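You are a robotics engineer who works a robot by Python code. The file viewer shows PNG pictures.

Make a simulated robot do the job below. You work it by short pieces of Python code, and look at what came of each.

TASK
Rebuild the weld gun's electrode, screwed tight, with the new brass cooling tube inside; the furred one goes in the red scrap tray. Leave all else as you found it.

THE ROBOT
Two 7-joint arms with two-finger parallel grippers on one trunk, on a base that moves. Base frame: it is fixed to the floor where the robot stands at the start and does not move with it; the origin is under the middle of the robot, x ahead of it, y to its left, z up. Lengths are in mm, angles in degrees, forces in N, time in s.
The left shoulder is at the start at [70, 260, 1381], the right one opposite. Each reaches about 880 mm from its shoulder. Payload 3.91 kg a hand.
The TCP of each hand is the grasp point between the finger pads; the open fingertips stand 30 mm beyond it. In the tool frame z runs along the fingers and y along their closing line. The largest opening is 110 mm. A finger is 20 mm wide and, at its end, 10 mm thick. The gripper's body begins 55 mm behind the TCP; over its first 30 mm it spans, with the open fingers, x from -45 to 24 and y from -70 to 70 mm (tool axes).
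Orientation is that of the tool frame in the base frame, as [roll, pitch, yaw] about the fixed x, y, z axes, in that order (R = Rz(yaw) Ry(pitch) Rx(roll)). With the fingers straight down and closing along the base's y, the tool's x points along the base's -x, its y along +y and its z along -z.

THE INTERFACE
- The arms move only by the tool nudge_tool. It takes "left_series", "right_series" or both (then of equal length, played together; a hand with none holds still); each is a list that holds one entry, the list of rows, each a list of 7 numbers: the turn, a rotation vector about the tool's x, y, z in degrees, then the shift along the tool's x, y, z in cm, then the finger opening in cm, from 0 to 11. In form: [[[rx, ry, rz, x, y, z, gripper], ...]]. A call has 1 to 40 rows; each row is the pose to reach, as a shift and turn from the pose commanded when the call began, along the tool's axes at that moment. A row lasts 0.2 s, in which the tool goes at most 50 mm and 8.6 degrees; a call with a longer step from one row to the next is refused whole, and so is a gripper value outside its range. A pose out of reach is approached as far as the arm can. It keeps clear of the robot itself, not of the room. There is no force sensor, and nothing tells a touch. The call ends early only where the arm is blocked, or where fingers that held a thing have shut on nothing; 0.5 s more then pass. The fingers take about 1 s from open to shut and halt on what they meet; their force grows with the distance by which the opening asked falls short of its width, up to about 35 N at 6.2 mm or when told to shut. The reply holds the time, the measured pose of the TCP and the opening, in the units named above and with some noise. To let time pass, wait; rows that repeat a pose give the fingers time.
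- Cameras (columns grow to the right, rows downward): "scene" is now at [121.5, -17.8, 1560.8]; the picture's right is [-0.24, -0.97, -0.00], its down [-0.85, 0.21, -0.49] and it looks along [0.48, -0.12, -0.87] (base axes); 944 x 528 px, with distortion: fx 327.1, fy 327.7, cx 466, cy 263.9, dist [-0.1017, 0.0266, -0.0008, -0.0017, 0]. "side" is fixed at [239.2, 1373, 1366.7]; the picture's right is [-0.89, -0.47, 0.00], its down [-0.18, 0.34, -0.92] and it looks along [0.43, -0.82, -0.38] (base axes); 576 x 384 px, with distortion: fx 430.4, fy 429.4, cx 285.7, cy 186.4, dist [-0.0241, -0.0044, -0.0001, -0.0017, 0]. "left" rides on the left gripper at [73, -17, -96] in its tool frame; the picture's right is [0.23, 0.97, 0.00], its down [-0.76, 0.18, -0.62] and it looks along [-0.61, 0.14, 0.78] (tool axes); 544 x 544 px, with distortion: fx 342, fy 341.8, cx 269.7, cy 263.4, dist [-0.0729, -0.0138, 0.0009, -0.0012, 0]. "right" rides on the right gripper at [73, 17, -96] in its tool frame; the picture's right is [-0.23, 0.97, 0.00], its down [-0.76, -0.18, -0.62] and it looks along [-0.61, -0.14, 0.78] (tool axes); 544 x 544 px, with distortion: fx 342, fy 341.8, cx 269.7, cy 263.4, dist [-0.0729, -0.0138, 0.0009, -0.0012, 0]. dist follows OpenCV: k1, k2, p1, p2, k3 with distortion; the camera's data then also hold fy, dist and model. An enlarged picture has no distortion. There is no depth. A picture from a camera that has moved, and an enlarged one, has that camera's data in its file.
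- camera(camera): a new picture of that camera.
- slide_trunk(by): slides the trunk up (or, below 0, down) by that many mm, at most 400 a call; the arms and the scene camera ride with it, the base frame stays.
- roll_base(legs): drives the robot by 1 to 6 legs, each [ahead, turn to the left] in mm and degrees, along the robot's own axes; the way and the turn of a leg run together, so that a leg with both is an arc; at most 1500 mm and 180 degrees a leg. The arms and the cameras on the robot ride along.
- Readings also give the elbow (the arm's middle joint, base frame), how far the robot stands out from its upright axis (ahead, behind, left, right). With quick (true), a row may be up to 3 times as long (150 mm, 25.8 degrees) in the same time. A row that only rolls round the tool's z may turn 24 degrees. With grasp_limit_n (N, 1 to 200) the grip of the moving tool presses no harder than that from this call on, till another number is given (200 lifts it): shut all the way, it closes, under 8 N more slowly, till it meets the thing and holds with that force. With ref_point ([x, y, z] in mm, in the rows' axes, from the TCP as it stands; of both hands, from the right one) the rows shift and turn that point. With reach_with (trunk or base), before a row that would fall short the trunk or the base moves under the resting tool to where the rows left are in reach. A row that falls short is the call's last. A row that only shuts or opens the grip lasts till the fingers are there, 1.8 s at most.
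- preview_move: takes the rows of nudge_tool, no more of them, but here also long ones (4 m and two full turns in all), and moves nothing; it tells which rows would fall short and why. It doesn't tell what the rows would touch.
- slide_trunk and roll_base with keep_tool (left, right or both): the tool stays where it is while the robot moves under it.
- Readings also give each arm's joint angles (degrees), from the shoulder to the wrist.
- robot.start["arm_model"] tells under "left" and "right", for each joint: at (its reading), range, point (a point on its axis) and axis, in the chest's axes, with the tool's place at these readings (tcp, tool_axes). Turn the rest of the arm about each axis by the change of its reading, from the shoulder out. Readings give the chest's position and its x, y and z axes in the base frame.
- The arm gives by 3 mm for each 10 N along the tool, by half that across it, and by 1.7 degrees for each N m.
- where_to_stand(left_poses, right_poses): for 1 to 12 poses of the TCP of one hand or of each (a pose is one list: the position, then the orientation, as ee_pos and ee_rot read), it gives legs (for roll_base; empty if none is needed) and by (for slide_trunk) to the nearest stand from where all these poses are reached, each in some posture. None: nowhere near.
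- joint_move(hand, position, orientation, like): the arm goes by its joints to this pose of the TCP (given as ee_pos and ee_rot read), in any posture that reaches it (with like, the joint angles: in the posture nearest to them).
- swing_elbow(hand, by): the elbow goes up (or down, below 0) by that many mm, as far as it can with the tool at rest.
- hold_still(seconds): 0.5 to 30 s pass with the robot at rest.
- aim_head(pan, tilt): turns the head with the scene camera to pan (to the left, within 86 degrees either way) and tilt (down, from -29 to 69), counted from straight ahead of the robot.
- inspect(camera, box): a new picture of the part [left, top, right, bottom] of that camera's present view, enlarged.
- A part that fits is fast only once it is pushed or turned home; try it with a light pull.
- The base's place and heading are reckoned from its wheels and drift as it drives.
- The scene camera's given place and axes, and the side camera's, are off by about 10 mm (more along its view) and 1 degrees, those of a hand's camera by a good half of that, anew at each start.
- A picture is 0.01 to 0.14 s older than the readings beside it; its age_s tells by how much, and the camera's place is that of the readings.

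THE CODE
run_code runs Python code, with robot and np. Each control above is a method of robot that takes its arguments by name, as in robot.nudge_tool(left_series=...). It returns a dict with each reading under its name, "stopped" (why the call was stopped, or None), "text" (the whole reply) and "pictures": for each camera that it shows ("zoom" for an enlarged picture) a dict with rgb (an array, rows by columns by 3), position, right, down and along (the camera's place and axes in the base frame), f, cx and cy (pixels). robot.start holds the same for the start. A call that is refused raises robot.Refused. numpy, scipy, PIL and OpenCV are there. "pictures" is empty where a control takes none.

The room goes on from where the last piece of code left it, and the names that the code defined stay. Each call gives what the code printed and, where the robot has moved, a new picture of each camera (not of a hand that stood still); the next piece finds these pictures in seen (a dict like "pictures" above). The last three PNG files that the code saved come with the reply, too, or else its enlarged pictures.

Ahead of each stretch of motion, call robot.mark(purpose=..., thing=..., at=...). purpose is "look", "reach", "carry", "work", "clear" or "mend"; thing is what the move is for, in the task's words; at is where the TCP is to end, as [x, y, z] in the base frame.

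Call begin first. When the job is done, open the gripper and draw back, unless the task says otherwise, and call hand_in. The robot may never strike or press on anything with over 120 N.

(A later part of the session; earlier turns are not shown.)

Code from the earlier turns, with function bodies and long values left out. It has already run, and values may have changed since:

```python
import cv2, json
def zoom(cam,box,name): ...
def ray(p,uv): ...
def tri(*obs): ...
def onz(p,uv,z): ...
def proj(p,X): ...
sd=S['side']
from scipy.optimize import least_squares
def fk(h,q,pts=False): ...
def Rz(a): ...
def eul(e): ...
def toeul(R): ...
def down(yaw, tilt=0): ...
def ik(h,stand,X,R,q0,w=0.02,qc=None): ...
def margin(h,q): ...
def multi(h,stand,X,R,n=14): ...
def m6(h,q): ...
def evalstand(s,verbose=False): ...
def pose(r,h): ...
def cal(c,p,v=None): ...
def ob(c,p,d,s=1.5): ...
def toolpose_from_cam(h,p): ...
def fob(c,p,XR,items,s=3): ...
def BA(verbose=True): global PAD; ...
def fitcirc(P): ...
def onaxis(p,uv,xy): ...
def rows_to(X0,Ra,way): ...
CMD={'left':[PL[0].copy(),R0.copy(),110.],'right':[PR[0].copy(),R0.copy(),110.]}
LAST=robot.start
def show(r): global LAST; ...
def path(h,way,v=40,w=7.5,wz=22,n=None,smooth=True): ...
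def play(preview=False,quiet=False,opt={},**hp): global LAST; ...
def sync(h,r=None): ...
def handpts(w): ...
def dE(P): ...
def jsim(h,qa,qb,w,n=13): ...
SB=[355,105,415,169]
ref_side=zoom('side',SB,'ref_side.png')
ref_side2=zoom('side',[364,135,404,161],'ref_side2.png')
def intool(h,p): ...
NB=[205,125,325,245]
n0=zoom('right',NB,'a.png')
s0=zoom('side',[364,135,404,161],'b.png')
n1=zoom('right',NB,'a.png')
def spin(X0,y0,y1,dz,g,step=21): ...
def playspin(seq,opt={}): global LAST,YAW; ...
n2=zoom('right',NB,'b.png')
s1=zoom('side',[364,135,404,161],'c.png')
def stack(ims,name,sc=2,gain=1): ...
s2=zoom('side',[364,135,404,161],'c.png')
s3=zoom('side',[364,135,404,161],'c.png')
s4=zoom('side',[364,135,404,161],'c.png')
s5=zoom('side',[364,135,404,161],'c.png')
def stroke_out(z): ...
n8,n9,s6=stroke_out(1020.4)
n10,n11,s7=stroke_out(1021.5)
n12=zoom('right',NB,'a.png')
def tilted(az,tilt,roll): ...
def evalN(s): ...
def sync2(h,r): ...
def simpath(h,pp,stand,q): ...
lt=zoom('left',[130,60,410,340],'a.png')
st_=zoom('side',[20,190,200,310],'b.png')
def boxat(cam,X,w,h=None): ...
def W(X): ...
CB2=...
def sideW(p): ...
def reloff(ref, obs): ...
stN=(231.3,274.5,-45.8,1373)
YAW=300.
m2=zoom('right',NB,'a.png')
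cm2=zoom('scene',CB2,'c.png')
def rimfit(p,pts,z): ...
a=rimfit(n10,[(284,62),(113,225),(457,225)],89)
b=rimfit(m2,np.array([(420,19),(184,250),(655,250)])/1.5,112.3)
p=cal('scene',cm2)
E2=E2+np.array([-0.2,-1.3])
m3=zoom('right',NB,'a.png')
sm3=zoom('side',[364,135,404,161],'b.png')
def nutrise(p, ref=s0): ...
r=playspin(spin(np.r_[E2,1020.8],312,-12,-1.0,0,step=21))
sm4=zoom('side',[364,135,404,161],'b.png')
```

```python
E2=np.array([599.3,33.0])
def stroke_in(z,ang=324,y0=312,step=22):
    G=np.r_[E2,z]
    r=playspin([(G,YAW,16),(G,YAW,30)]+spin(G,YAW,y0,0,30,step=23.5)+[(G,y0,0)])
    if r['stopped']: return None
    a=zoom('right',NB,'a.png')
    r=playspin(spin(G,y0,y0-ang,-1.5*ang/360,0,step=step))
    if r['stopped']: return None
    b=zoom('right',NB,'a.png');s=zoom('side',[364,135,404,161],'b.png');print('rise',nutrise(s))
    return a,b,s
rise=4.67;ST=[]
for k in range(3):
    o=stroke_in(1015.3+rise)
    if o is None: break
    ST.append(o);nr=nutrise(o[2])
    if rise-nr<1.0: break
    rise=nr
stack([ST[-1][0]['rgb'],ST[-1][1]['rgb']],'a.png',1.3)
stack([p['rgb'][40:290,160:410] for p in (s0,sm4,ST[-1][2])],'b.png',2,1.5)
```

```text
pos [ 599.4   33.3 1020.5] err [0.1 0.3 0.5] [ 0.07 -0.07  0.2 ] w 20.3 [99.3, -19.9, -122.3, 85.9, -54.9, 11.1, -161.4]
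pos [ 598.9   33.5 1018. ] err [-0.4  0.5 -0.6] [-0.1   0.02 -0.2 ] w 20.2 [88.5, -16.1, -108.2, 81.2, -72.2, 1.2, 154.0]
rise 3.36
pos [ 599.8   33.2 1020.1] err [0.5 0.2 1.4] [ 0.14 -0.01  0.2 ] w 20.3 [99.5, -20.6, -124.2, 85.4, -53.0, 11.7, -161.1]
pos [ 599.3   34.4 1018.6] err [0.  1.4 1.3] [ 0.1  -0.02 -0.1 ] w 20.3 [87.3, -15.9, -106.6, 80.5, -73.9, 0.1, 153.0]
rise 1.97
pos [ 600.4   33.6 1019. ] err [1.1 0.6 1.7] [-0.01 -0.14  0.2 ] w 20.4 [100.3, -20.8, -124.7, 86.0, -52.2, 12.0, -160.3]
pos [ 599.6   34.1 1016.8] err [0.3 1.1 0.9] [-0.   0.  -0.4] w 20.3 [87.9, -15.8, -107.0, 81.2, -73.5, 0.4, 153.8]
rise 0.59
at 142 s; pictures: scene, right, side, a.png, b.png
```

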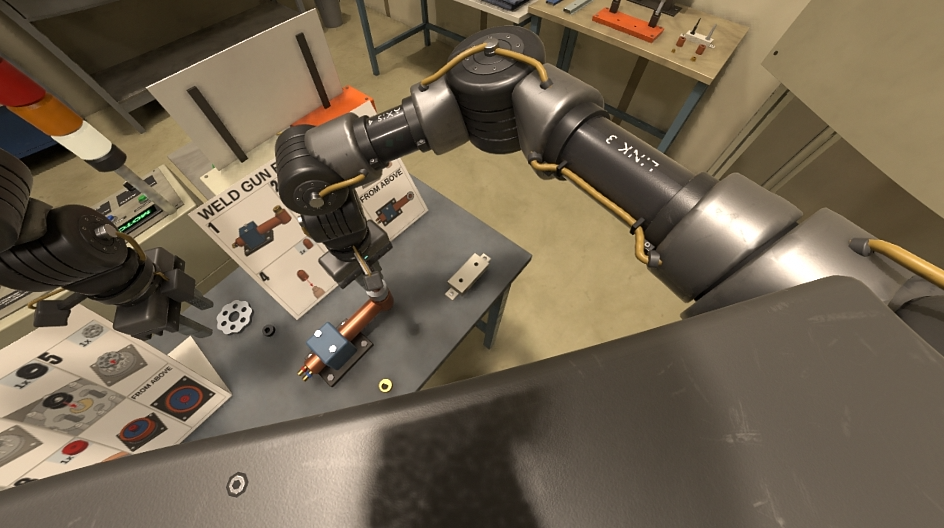

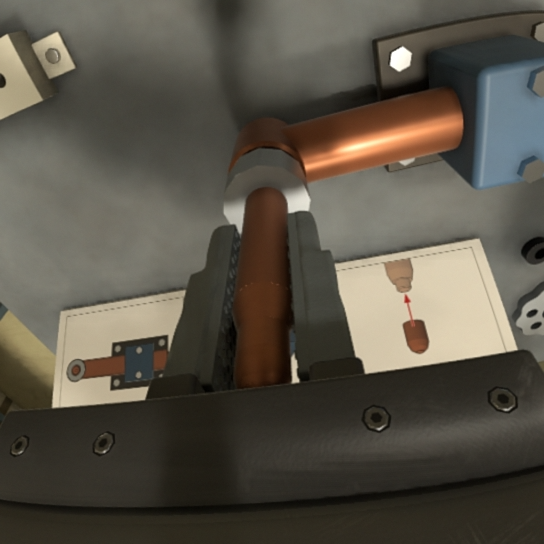

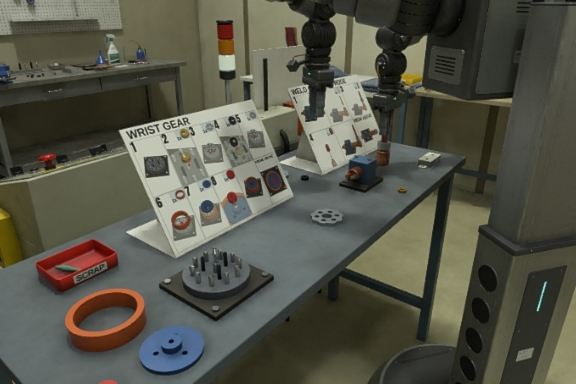

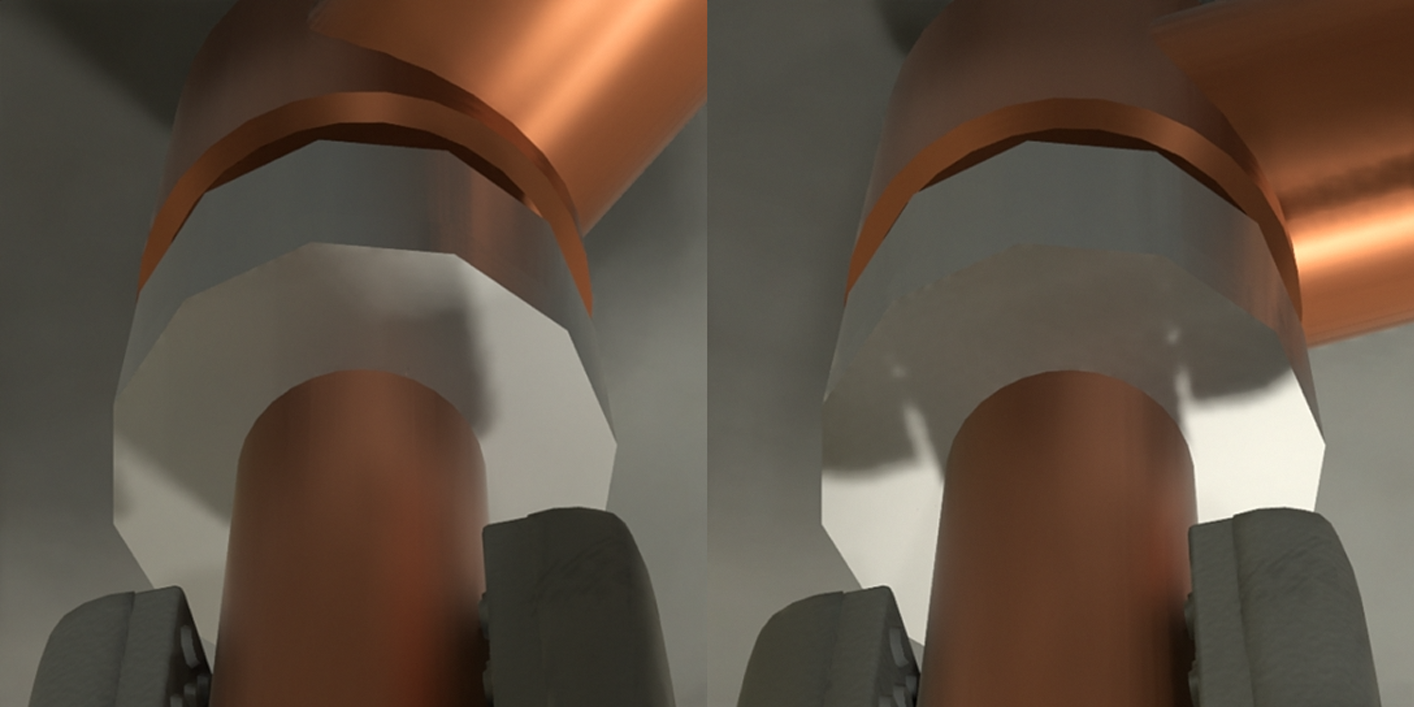

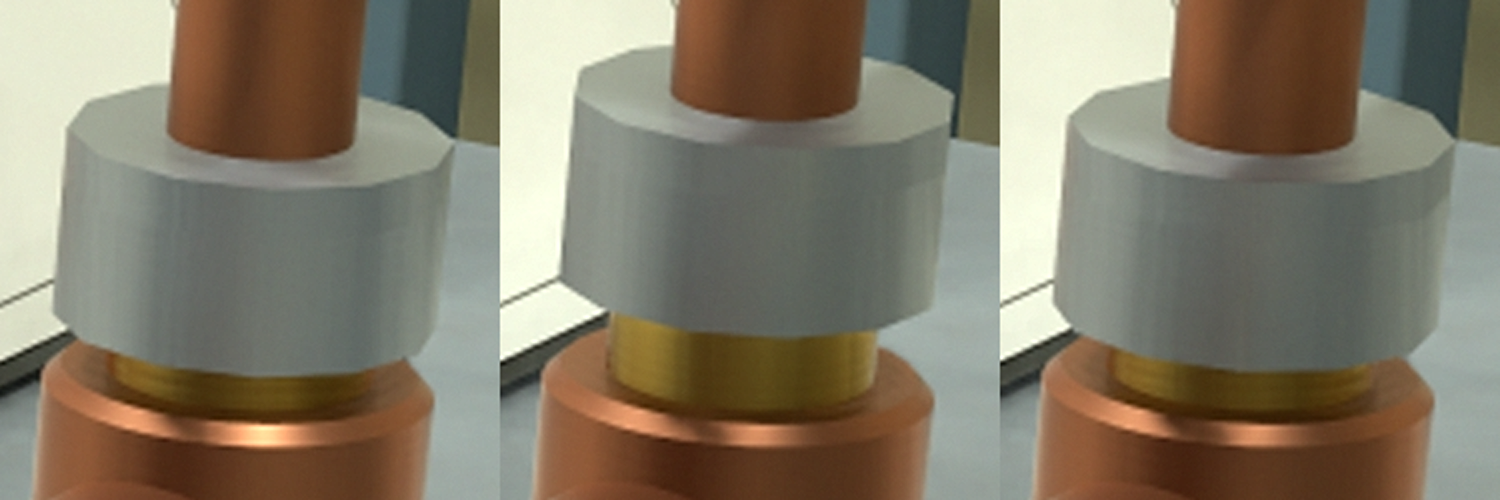

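```python
def phase(p):
    a=cv2.GaussianBlur(p['rgb'].astype(np.float32),(0,0),1.0);g=(a[...,2]/(a[...,0]+3)>0.62)&(a[...,2]>28)
    t=intool('right',p);P=[]
    for u in range(165,415,2):
        col=g[85:200,u];i=np.argmax(col&np.roll(col,-2)&np.roll(col,-4))
        if i>0: P.append(onz(t,(u,85+i),77.5)[:2])
    P=np.array(P)
    def f(x):
        d=P-x[:2];th=np.degrees(np.arctan2(d[:,1],d[:,0]));k=(th-x[2])%30-15
        return np.r_[np.linalg.norm(d,axis=1)*np.cos(np.radians(k))-20.9,0.05*(x[:2]-[0.8,0.4])]
    s=min((least_squares(f,[0.8,0.4,ph],loss='cauchy',f_scale=.15) for ph in range(0,30,5)),key=lambda s:s.cost)
    return round(s.x[2]%30,1),round(s.cost,2)
def wphase(p):
    X,R=toolpose_from_cam('right',p);ph,c=phase(p);v=R@[np.cos(np.radians(ph)),np.sin(np.radians(ph)),0]
    return round(np.degrees(np.arctan2(v[1],v[0]))%30,1),ph,c
print([wphase(p) for p in (n0,n1,n2,m3,ST[-1][0],ST[-1][1])])
G=np.r_[E2,1015.6]
r=playspin([(G,YAW,16),(G,YAW,30)]+spin(G,YAW,245,0,30,step=23.5)+[(G,245,0)])
print(wphase(zoom('right',NB,'a.png')))
r=playspin(spin(G,245,135,-.45,0));q=zoom('right',NB,'a.png');last=wphase(q);print(110,last,nutrise(zoom('side',[364,135,404,161],'b.png')))
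for k in range(6):
    r=playspin(spin(CMD['right'][0],YAW,YAW-22,-.05,0,step=11));q=zoom('right',NB,'a.png');w=wphase(q);sq=zoom('side',[364,135,404,161],'b.png')
    adv=(last[0]-w[0]+4)%30-4;print(245-YAW,w,'nut advanced',round(adv,1),nutrise(sq));last=w
    if adv<4 or r['stopped']: break
stack([n1['rgb'],q['rgb']],'a.png',1.3)
stack([p['rgb'][40:290,160:410] for p in (s0,sq)],'b.png',3,1.5)
```

```text
[(np.float64(19.7), np.float64(6.2), np.float64(0.11)), (np.float64(19.9), np.float64(6.1), np.float64(0.09)), (np.float64(14.2), np.float64(27.2), np.float64(0.08)), (np.float64(21.8), np.float64(20.1), np.float64(0.89)), (np.float64(9.1), np.float64(3.2), np.float64(0.64)), (np.float64(14.9), np.float64(2.8), np.float64(0.15))]
pos [ 599.6   33.9 1016.3] err [0.3 0.9 0.7] [-0.27  0.13  0.4 ] w 20.6 [95.3, -18.8, -118.0, 83.8, -61.2, 8.1, -97.9]
(np.float64(15.8), np.float64(19.6), np.float64(1.06))
pos [ 599.7   33.4 1015.9] err [0.4 0.4 0.8] [ 0.    0.14 -0.2 ] w 20.6 [89.0, -16.3, -109.0, 81.3, -71.3, 2.0, 7.3]
110 (np.float64(25.0), np.float64(19.9), np.float64(0.08)) 0.06
pos [ 598.    33.4 1015.5] err [-1.3  0.4  0.4] [0.09 0.04 0.3 ] w 20.5 [88.6, -16.2, -108.5, 81.3, -71.9, 1.4, 28.6]
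132.0 (np.float64(5.5), np.float64(17.9), np.float64(0.08)) nut advanced 19.5 0.02
pos [ 599.7   33.3 1015.9] err [0.4 0.3 0.8] [0.1 0.  0.2] w 20.5 [88.2, -16.2, -108.9, 80.9, -71.5, 1.2, 50.3]
154.0 (np.float64(24.9), np.float64(6.3), np.float64(0.09)) nut advanced 10.6 -0.04
pos [ 599.3   33.7 1015.9] err [0.  0.7 0.9] [-0.  -0.   0.1] w 20.5 [87.8, -16.0, -107.9, 80.9, -72.6, 0.6, 72.3]
176.0 (np.float64(25.0), np.float64(14.1), np.float64(0.14)) nut advanced -0.1 0.0
at 150 s; pictures: scene, right, side, a.png, b.png
```

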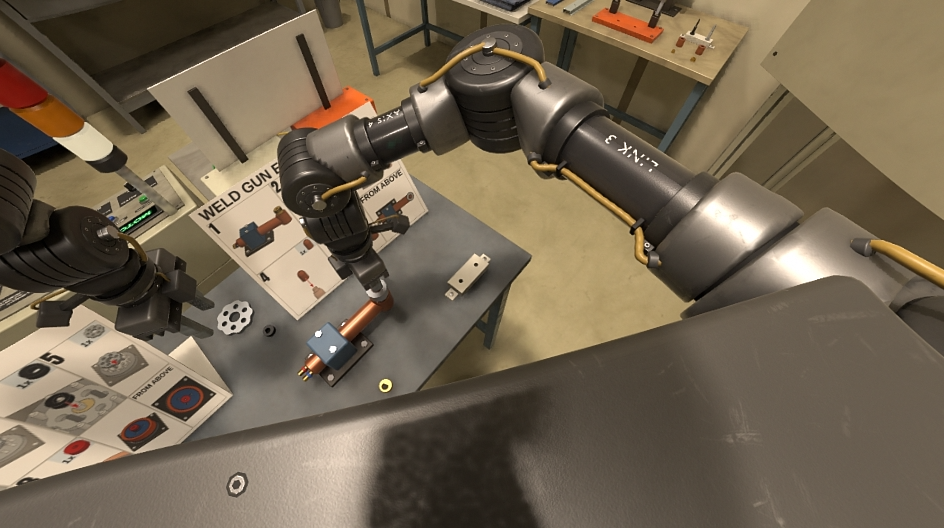

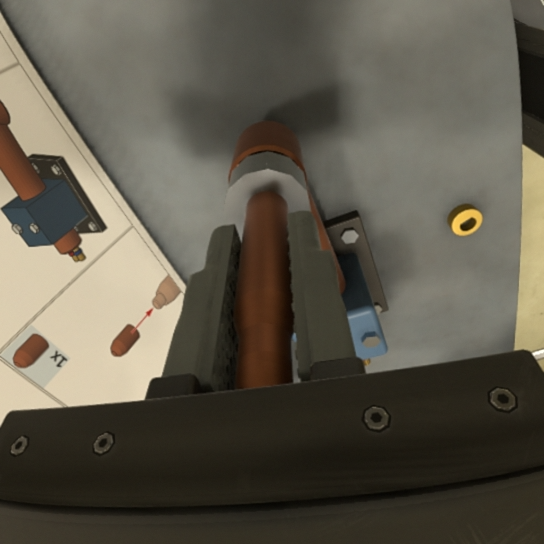

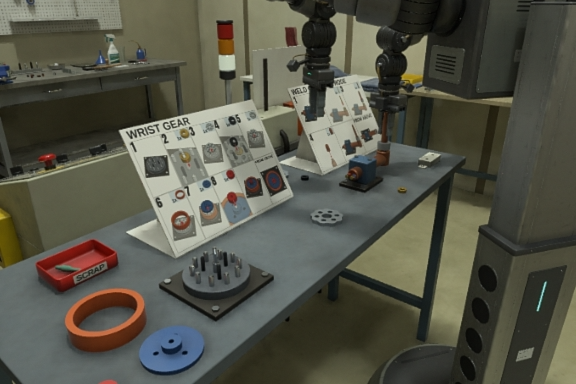

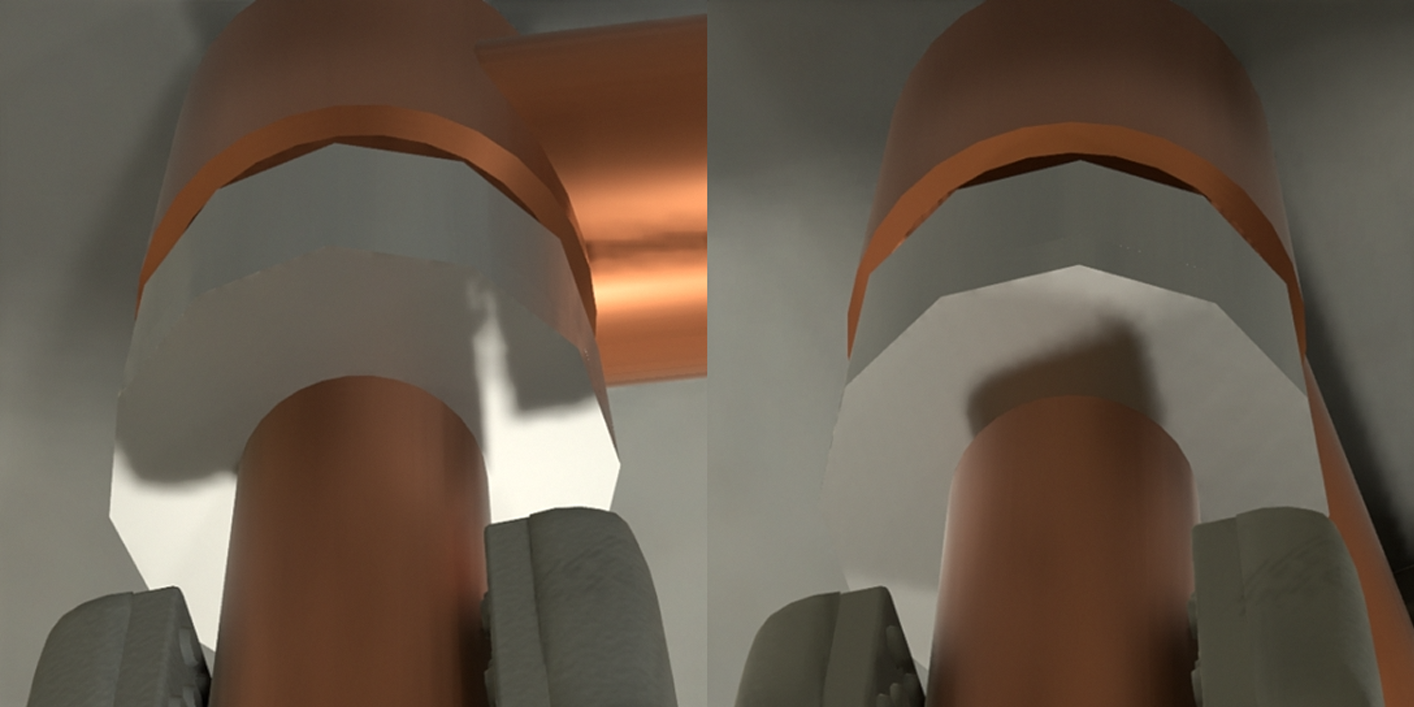

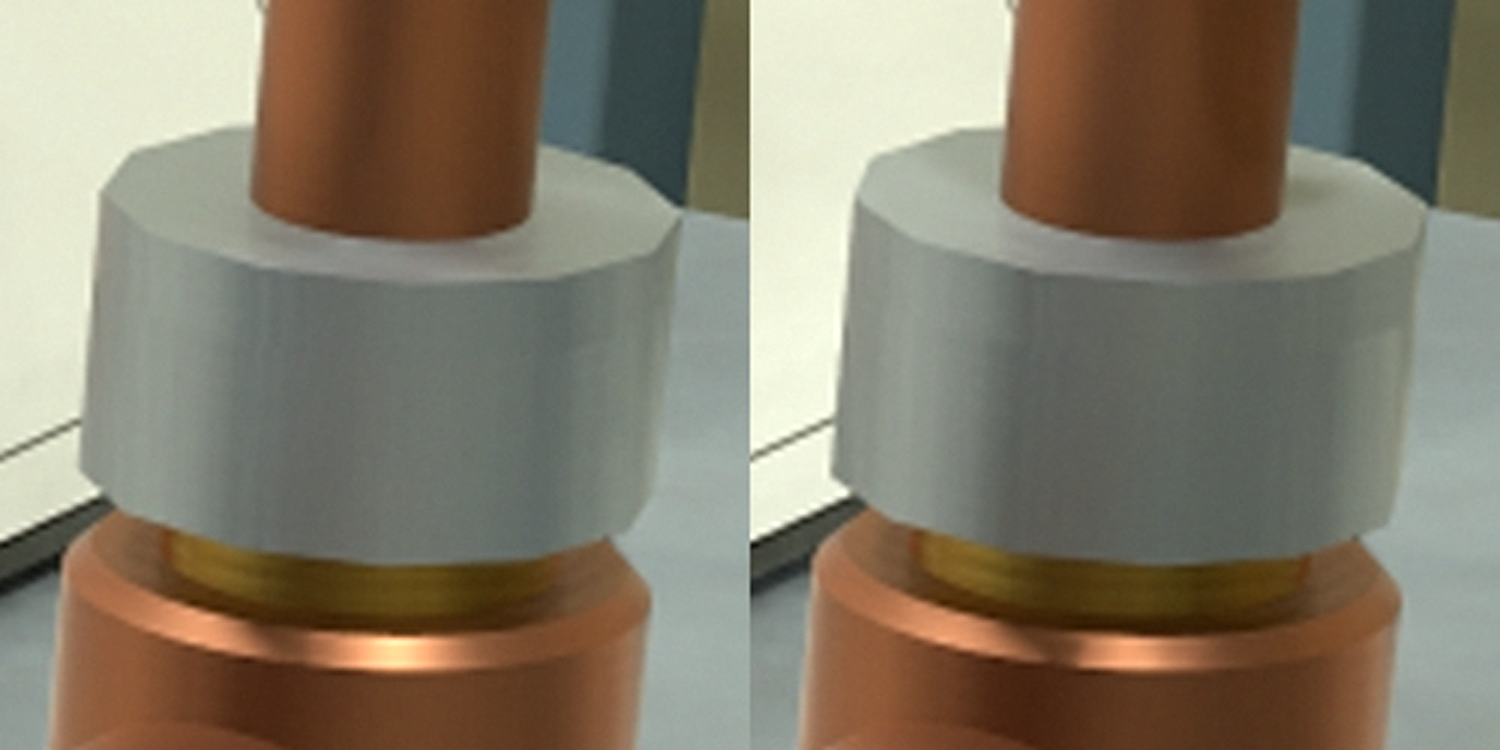

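```python
# size of the box on the back of the gripper, from the earlier side picture at the tray
Xt,Rt=toolpose_from_cam('left',lt);Xt=Xt-[5,9,0]
for uv in [(262,178),(277,192),(327,153),(318,132),(135,25),(140,0),(183,28)]:
    o,d=ray(cal('side',st_),uv);o=Rt.T@(o-Xt);d=Rt.T@d;print(uv,[(o+d*(y-o[1])/d[1]).round(0) for y in(-20,20)])
grid=lambda xs,ys,zs:np.array([[x,y,z] for x in xs for y in ys for z in zs],float)
L=np.linspace
BODY=np.r_[grid(L(-45,24,24),L(-70,70,15),L(-55,-130,16)),grid(L(-95,-45,14),L(-35,35,7),L(-78,-145,12)),grid(L(52,102,6),L(-10,42,5),L(-80,-130,6))]
def dE2(P): return np.hypot(np.maximum(np.linalg.norm(P[:,:2]-E2,axis=1)-10.5,0),np.maximum(P[:,2]-1064,0)).min()
AZn=70;a_=np.array([np.cos(np.radians(AZn)),np.sin(np.radians(AZn)),0]);NC=np.r_[E2+[0.1,0.2],950.0];RN=down(AZn,68);XN=NC-10*RN[:,2]
sv=CMD['right'];CMD['right']=[sv[0],sv[1],60]
wayN=[(np.r_[E2,1016]-14*a_,down(AZn,24),62),(np.r_[E2,996]-20*a_,down(AZn,50),62),(XN+[0,0,6],down(AZn,66),60),(XN,RN,58,8)]
pn=path('right',wayN);CMD['right']=sv;pn=[(sv[0],sv[1],60)]+pn
q=np.array(LAST['right_joint angles'])
for X,R,g in pn+[(NC-10*down(55,68)[:,2],down(55,68),42)]:
    q,e,P=ik('right',stN,X,R,q,w=.02);H=BODY@R.T+X;print(X.round(0),q.round(0),round(e,1),'dE',round(dE2(H)),'zmin',round(H[:,2].min()),P[3].round(0),P[4].round(0))
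play(preview=True,right=pn+[(NC-10*down(55,68)[:,2],down(55,68),42)])
```

```text
(262, 178) [array([-30., -20., -66.]), array([-31.,  20., -29.])]
(277, 192) [array([-42., -20., -66.]), array([-44.,  20., -29.])]
(327, 153) [array([ -45.,  -20., -114.]), array([-46.,  20., -79.])]
(318, 132) [array([ -32.,  -20., -120.]), array([-33.,  20., -86.])]
(135, 25) [array([ 84., -20., -85.]), array([ 91.,  20., -49.])]
(140, 0) [array([  92.,  -20., -101.]), array([ 99.,  20., -66.])]
(183, 28) [array([  64.,  -20., -108.]), array([ 69.,  20., -73.])]
[ 599.   33. 1015.] [  90.  -17. -111.   82.  -69.    3.   74.] 0.0 dE 6 zmin 1070 [ 438. -116. 1365.] [ 596.   36. 1282.]
[ 598.   28. 1016.] [  88.  -10. -108.   85.  -65.    2.   71.] 0.0 dE 6 zmin 1067 [ 419. -151. 1353.] [ 584.   -1. 1281.]
[ 596.   24. 1016.] [  86.   -5. -105.   88.  -62.    2.   67.] 0.0 dE 8 zmin 1063 [ 398. -181. 1336.] [ 571.  -36. 1275.]
[ 595.   21. 1016.] [  82.    0. -101.   89.  -59.    3.   62.] 0.0 dE 11 zmin 1053 [ 375. -205. 1316.] [ 559.  -69. 1265.]
[ 594.   18. 1015.] [ 79.   5. -98.  89. -57.   4.  57.] 0.0 dE 15 zmin 1036 [ 353. -222. 1293.] [ 547.  -98. 1251.]
[ 593.   16. 1011.] [ 74.   8. -95.  88. -54.   7.  52.] 0.0 dE 16 zmin 1016 [ 331. -234. 1268.] [ 535. -124. 1231.]
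[ 593.   15. 1004.] [ 70.  11. -92.  86. -52.  11.  46.] 0.0 dE 17 zmin 993 [ 312. -239. 1243.] [ 523. -145. 1206.]
[592.  14. 996.] [ 66.  12. -89.  83. -49.  15.  41.] 0.0 dE 23 zmin 969 [ 296. -238. 1218.] [ 514. -163. 1177.]
[594.  19. 980.] [ 61.  12. -88.  78. -47.  21.  35.] 0.0 dE 27 zmin 938 [ 287. -229. 1193.] [ 508. -172. 1141.]
[596.  24. 962.] [ 57.  11. -87.  72. -44.  28.  30.] 0.0 dE 29 zmin 905 [ 283. -215. 1170.] [ 504. -175. 1103.]
[596.  24. 954.] [ 55.  11. -86.  68. -45.  33.  26.] 0.0 dE 33 zmin 889 [ 283. -207. 1159.] [ 503. -179. 1084.]
[594.  26. 954.] [ 43.  16. -71.  81. -43.  13.  30.] 0.0 dE 33 zmin 889 [ 220. -197. 1108.] [ 449. -167. 1067.]
every row is in reach
at 150 s; pictures: scene, side
```

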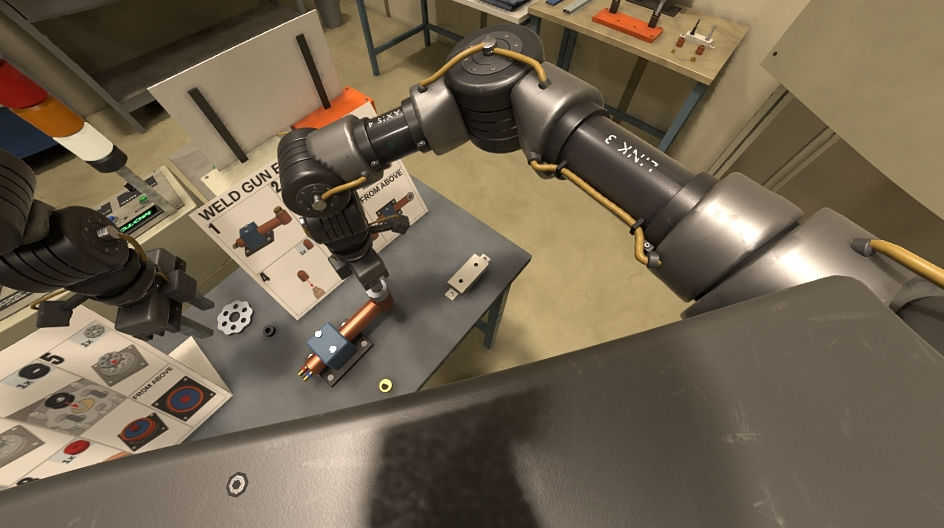

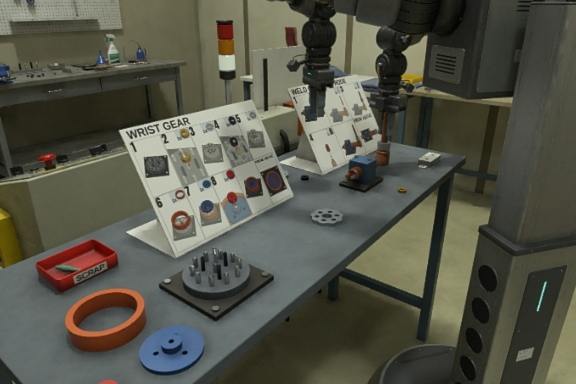

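```python
TN=64;RN=down(AZn,TN);XN=NC-10*RN[:,2]
sv=CMD['right'];CMD['right']=[sv[0],sv[1],45]
wayN=[(np.r_[E2,1020]-14*a_,down(AZn,22),62),(np.r_[E2,996]-20*a_,down(AZn,48),62),(XN+[0,0,6],down(AZn,62),60),(XN,RN,56,8)]
pn=path('right',wayN);CMD['right']=sv;pn=[(sv[0],sv[1],45)]+pn
print([round(dE2(BODY@R.T+X)) for X,R,g in pn])
pv=robot.preview_move(right_series=rows_to(*CMD['right'][:2],pn))['text'];print(pv)
if 'every row' in pv:
    robot.mark(purpose='reach',thing='electrode nut',at=XN.tolist())
    r=play(right=pn)
    k1=zoom('right',[150,110,400,360],'a.png');sk1=zoom('side',[355,115,425,170],'b.png');ck1=zoom('scene',CB2,'c.png')
```

```text
[6, 9, 12, 15, 17, 17, 17, 20, 23, 25, 28]
every row is in reach
stopped: None
t: 153.2
left_ee_pos: [744.3, 252.3, 1108.2]
left_ee_rot: [179.8, -0.1, 48.8]
left_width: 39.1
left_joint angles: [110.9, 56.7, -119.4, 136.0, -74.0, -0.6, 81.2]
left_elbow: [839.4, 456.9, 1445.3]
right_ee_pos: [596.6, 24.1, 955.1]
right_ee_rot: [179.9, 63.9, -110.0]
right_width: 55.6
right_joint angles: [60.8, 11.1, -96.7, 72.5, -34.3, 31.1, 35.5]
right_elbow: [289.2, -222.0, 1187.2]
right joints allow a turn about the tool's z of: [170.0, -240.0]
robot x, y, heading: [227.8, 277.6, -45.8]
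chest position: [230.5, 274.5, 1373.4]
right err [ 0.3 -0.7  0.7] [-0.08  0.08  0.09] w 55.6 j7 35.5
at 153 s; pictures: scene, right, side, a.png, b.png, c.png
```

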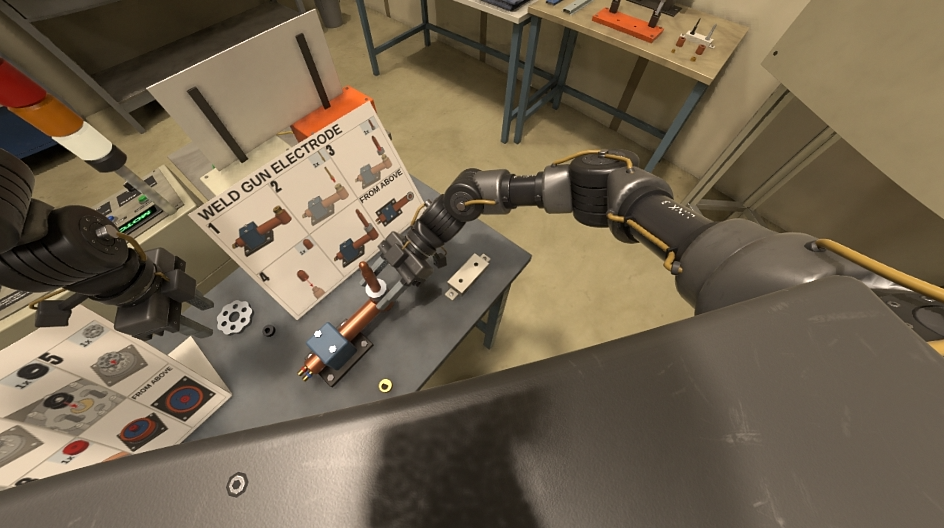

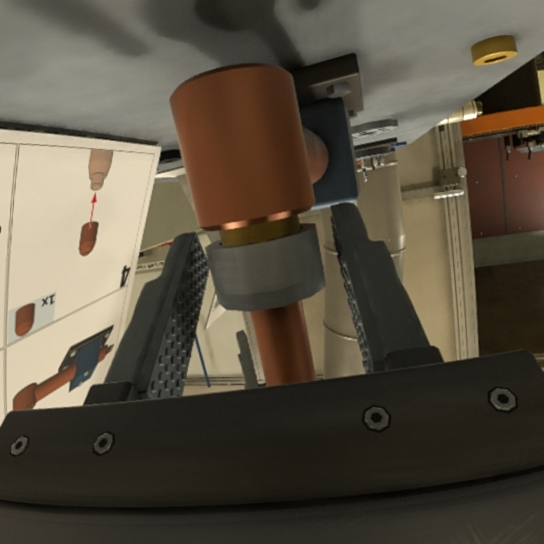

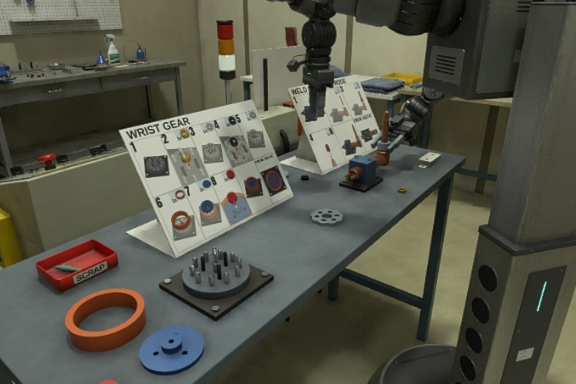

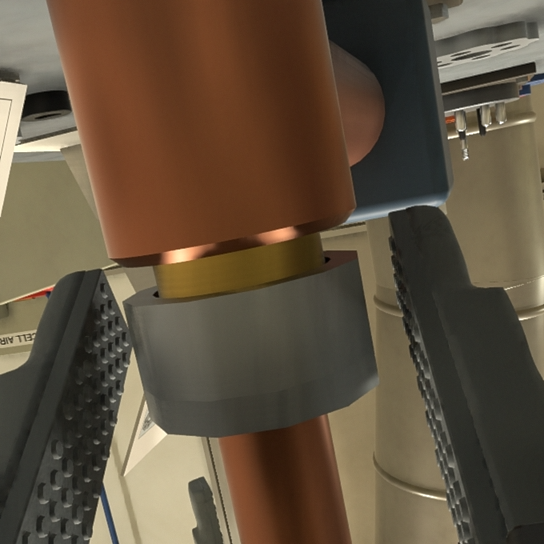

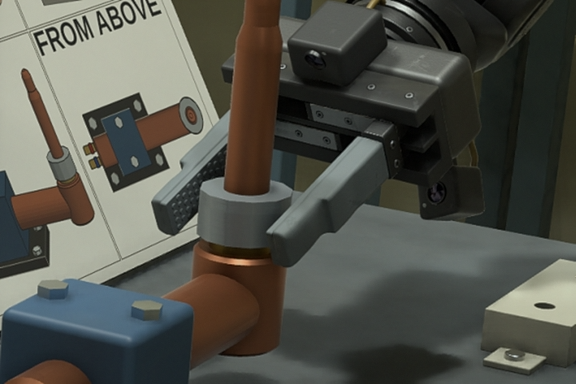

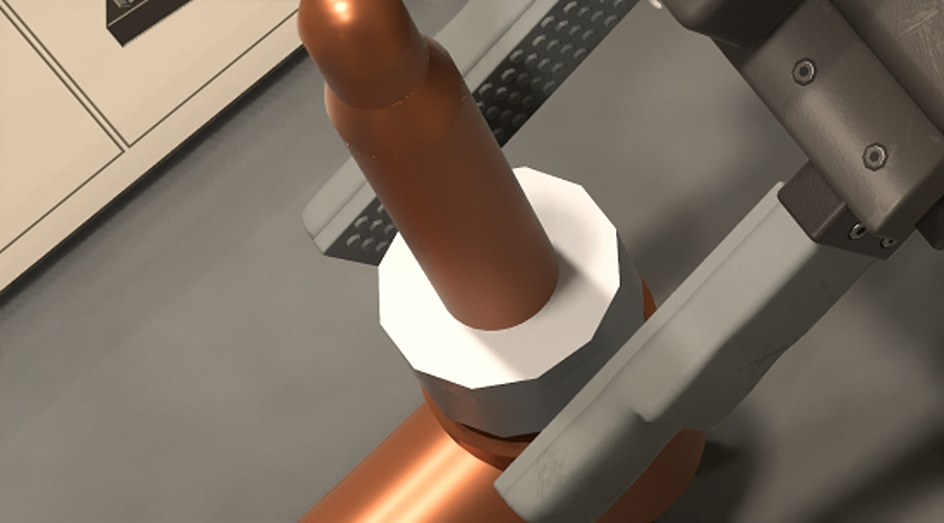

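```python
t=intool('right',k1);o=onz(t,(252,337),10);print('nut in tool',o)
def sphase(p):
    pc=cal('scene',p);a=cv2.GaussianBlur(p['rgb'].astype(np.float32),(0,0),0.8)
    m=((a.min(2)>0.8*np.percentile(a[150:400,370:630].min(2),92))).astype(np.uint8);m[:140]=0;m[400:]=0;m[:,:360]=0;m[:,640:]=0
    cs=[c for c in cv2.findContours(m,cv2.RETR_EXTERNAL,cv2.CHAIN_APPROX_NONE)[0] if len(c)>100];P=np.array([onz(pc,v,960)[:2] for c in cs for v in c[::2,0].astype(float)])
    c0=onz(pc,(499,276),960)[:2];P=P[abs(np.linalg.norm(P-c0,axis=1)-21.3)<2]
    def f(x):
        d=P-x[:2];k=(np.degrees(np.arctan2(d[:,1],d[:,0]))-x[2])%30-15
        return np.linalg.norm(d,axis=1)*np.cos(np.radians(k))-x[3]
    s=min((least_squares(f,[*c0,ph,20.9],loss='cauchy',f_scale=.12) for ph in range(0,30,5)),key=lambda s:s.cost)
    return round(s.x[2]%30,1),s.x[:2],round(s.cost/len(P),4),len(P)
print(sphase(ck1))
NC2=NC+RN[:,1]*o[1]
def nutpose(az,g=0): R=down(az,TN);return (NC2-10*R[:,2],R,g)
robot.mark(purpose='work',thing='electrode nut',at=nutpose(AZn-9)[0].tolist())
r=play(right=[nutpose(AZn,48),nutpose(AZn,0)],quiet=True)
r=play(right=[nutpose(AZn-a) for a in (2.5,5,7.5,9)],quiet=True)
ck2=zoom('scene',CB2,'c.png');print(sphase(ck2));sk2=zoom('side',[364,135,404,161],'b.png');print(nutrise(sk2))
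stack([p['rgb'][130:440,340:680] for p in (ck1,ck2)],'c.png',2.3)
```

```text
nut in tool [ 1.2   0.38 10.  ]
(np.float64(25.6), array([600.44,  31.03]), np.float64(0.003), 225)
right err [0.4 1.6 2.1] [-0.03 -0.08  0.02] w 41.4 j7 35.4
right err [0.1 0.3 2.3] [-0.  -0.   1.6] w 41.9 j7 39.3
(np.float64(19.5), array([600.2 ,  30.91]), np.float64(0.0044), 226)
0.05
at 156 s; pictures: scene, right, side, b.png, c.png
```

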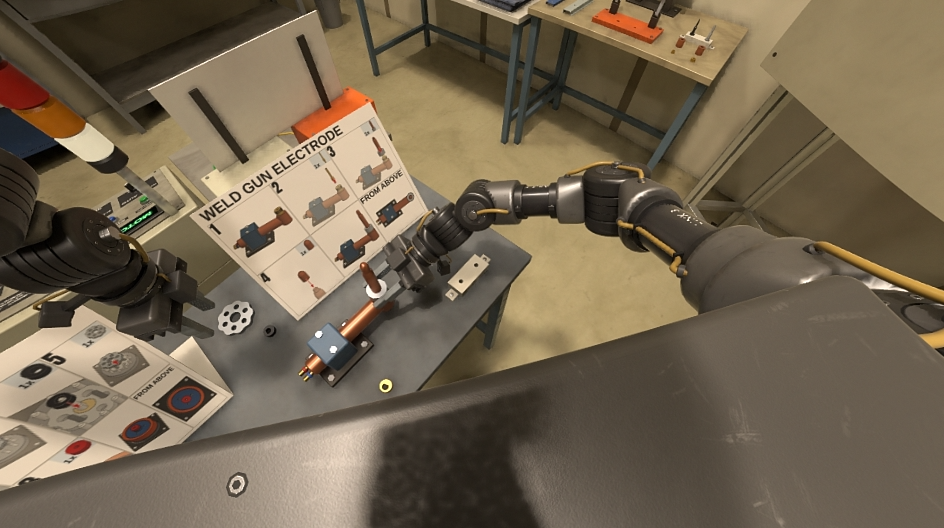

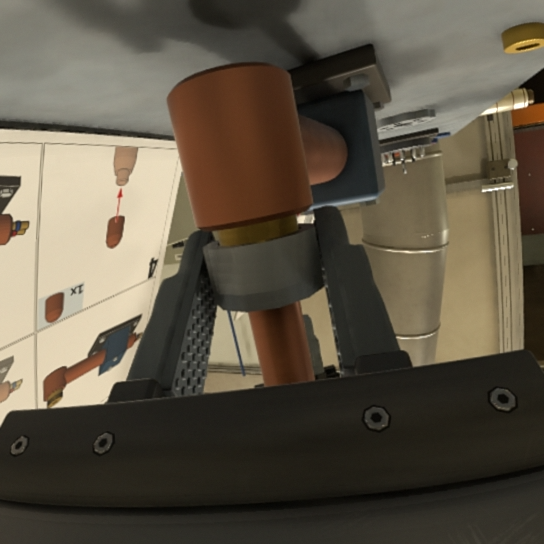

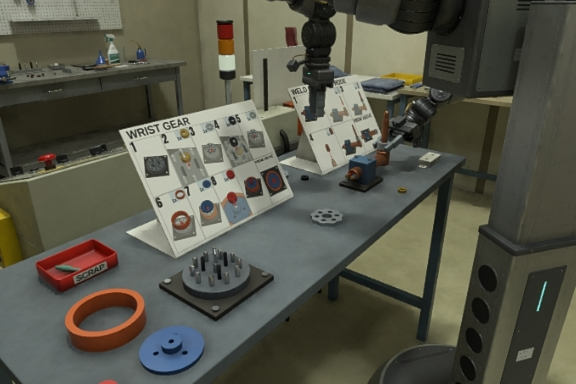

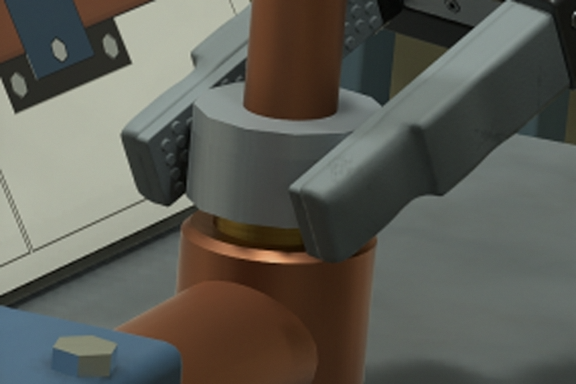

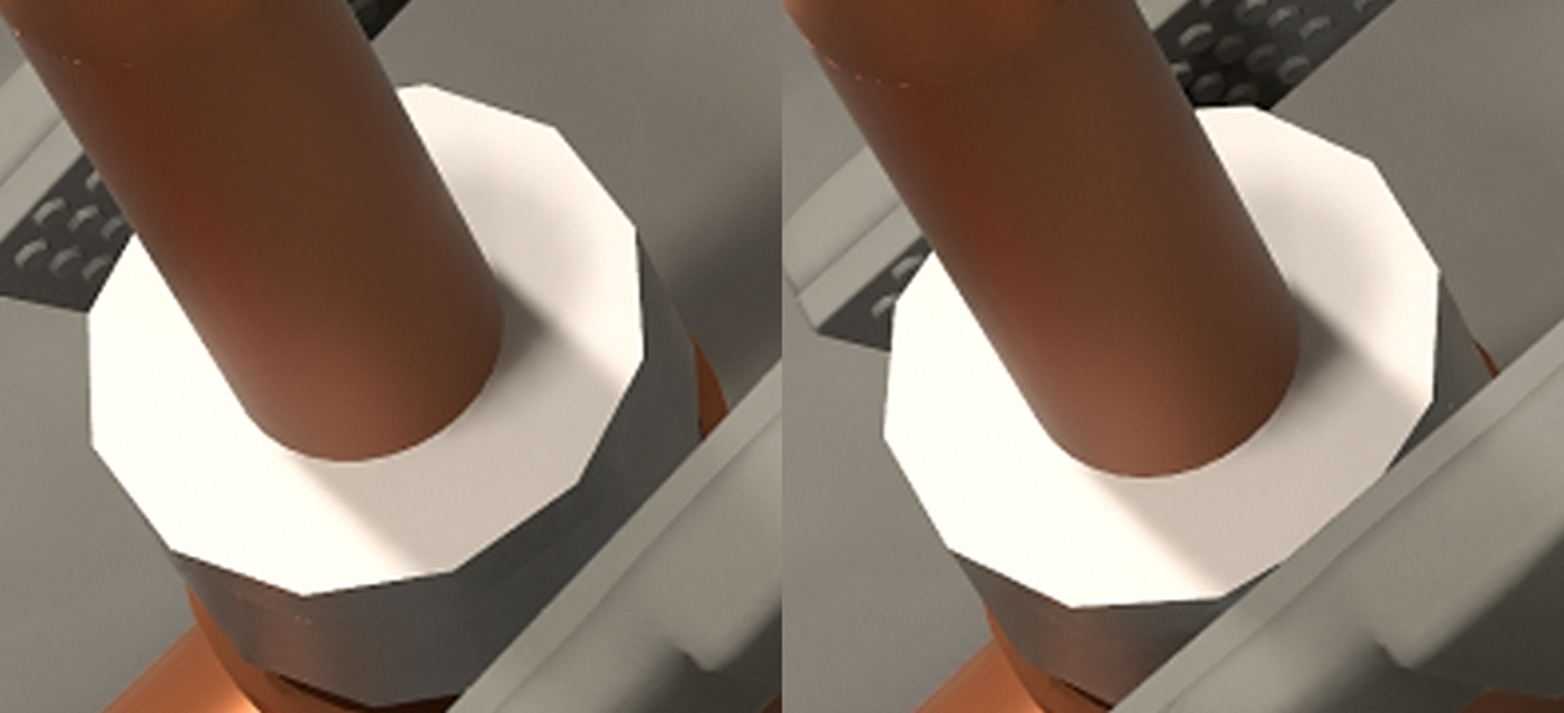

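```python
r=play(right=[nutpose(AZn-a) for a in (11,13)],quiet=True)
ck3=zoom('scene',CB2,'c.png');print(sphase(ck3));sk3=zoom('side',[364,135,404,161],'b.png');print(nutrise(sk3))
stack([p['rgb'][130:440,340:680] for p in (ck2,ck3)],'c.png',2.3)
```

```text
right err [-0.1  1.7  1.5] [-0.17  0.11  1.5 ] w 42.2 j7 41.1
(np.float64(19.6), array([600.22,  31.02]), np.float64(0.0038), 228)
0.06
at 156 s; pictures: scene, right, side, b.png, c.png
```

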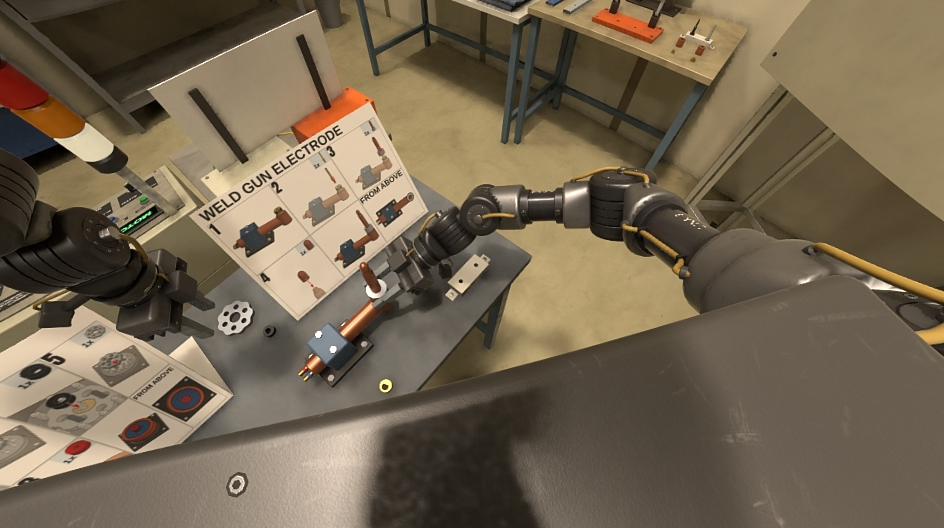

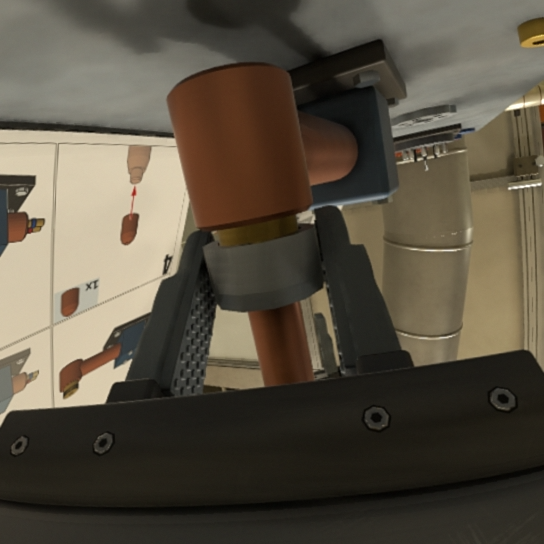

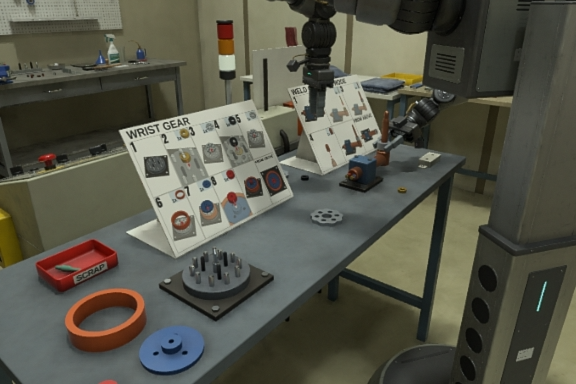

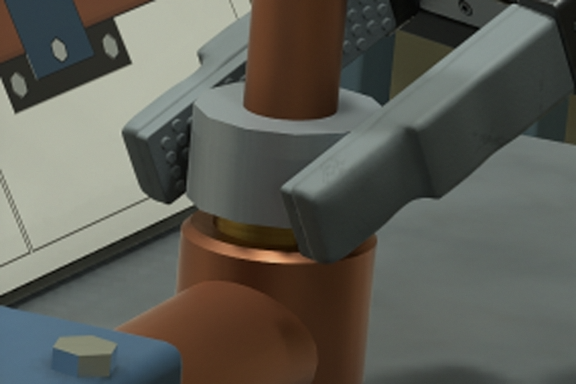

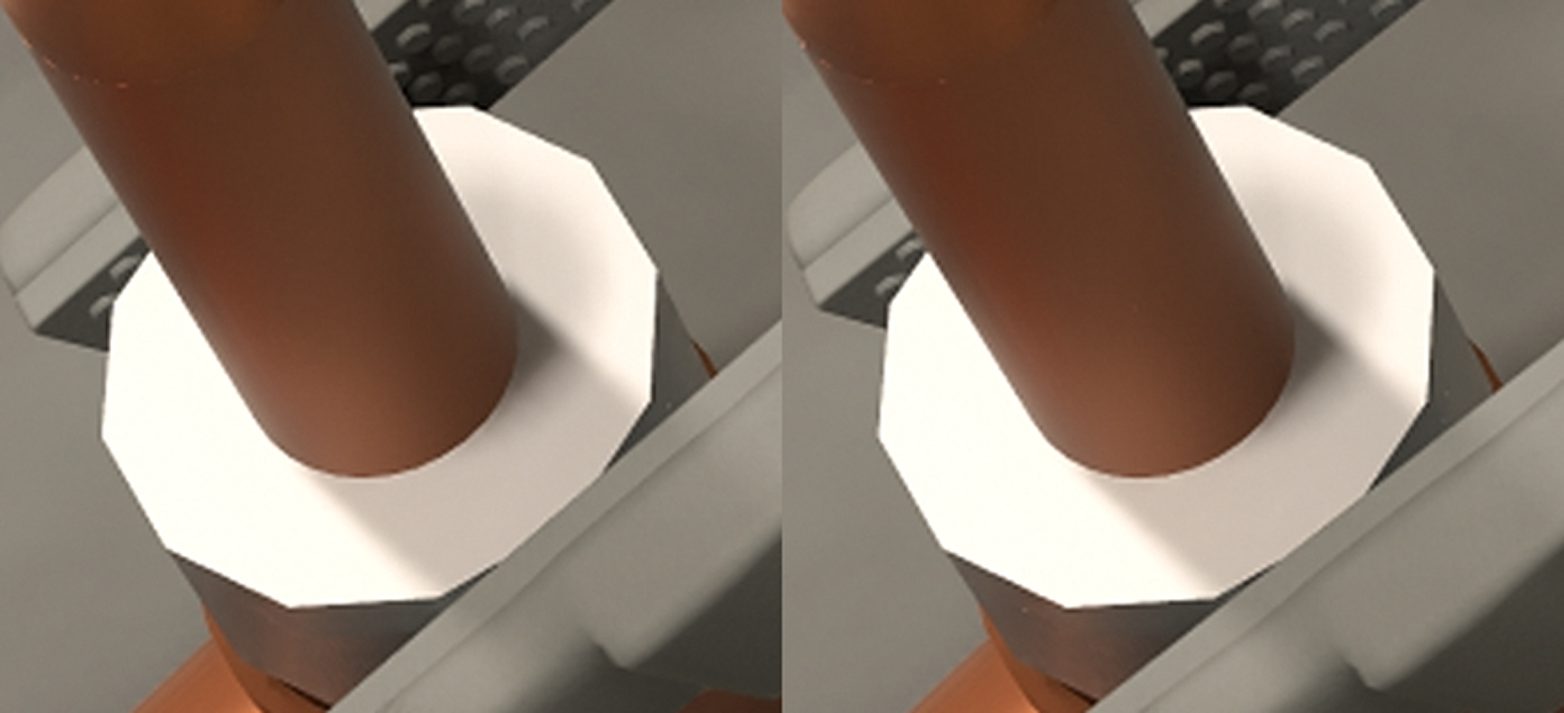

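```python
X,R,_=CMD['right'];Xe=X-140*R[:,2]+[0,0,55]
sv=CMD['right'];CMD['right']=[X,R,66];pb=path('right',[(X-50*R[:,2],R,70,25),(Xe,down(50,50),75)]);CMD['right']=sv;pb=[(X,R,66)]+pb
pv=robot.preview_move(right_series=rows_to(X,R,pb))['text'];print(pv)
if 'every row' in pv:
    robot.mark(purpose='clear',thing='electrode',at=Xe.tolist())
    r=play(right=pb)
    f1=zoom('side',SB,'a.png');f2=zoom('side',[364,135,404,161],'a.png');f3=zoom('scene',CB2,'a.png');print(nutrise(f2),sphase(f3))
    stack([ref_side['rgb'][:,200:380],f1['rgb'][:,200:380]],'a.png',3,1.4)
    zoom('side',[20,225,140,305],'b.png')
    fs=robot.camera(camera='side')['pictures']['side']
    stack([sd['rgb'],fs['rgb']],'c.png',1.5)
```

```text
every row is in reach
stopped: None
t: 158.7
left_ee_pos: [745.6, 251.4, 1108.8]
left_ee_rot: [179.9, -0.1, 48.9]
left_width: 39.1
left_joint angles: [110.5, 56.6, -119.5, 135.9, -73.8, -1.0, 81.1]
left_elbow: [838.0, 456.2, 1442.9]
right_ee_pos: [526.6, -81.5, 1070.9]
right_ee_rot: [-179.9, 50.2, -130.0]
right_width: 73.4
right_joint angles: [70.2, 34.9, -87.2, 107.9, -41.7, 5.4, 60.9]
right_elbow: [172.3, -314.1, 1263.6]
right joints allow a turn about the tool's z of: [110.0, -240.0]
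robot x, y, heading: [227.8, 277.6, -45.8]
chest position: [231.9, 273.4, 1375.7]
right err [ 1.  -1.8  0.1] [ 0.11 -0.18 -0.08] w 73.4 j7 60.9
0.06 (np.float64(19.6), array([600.39,  30.61]), np.float64(0.0037), 231)
at 159 s; pictures: scene, right, side, a.png, b.png, c.png
```

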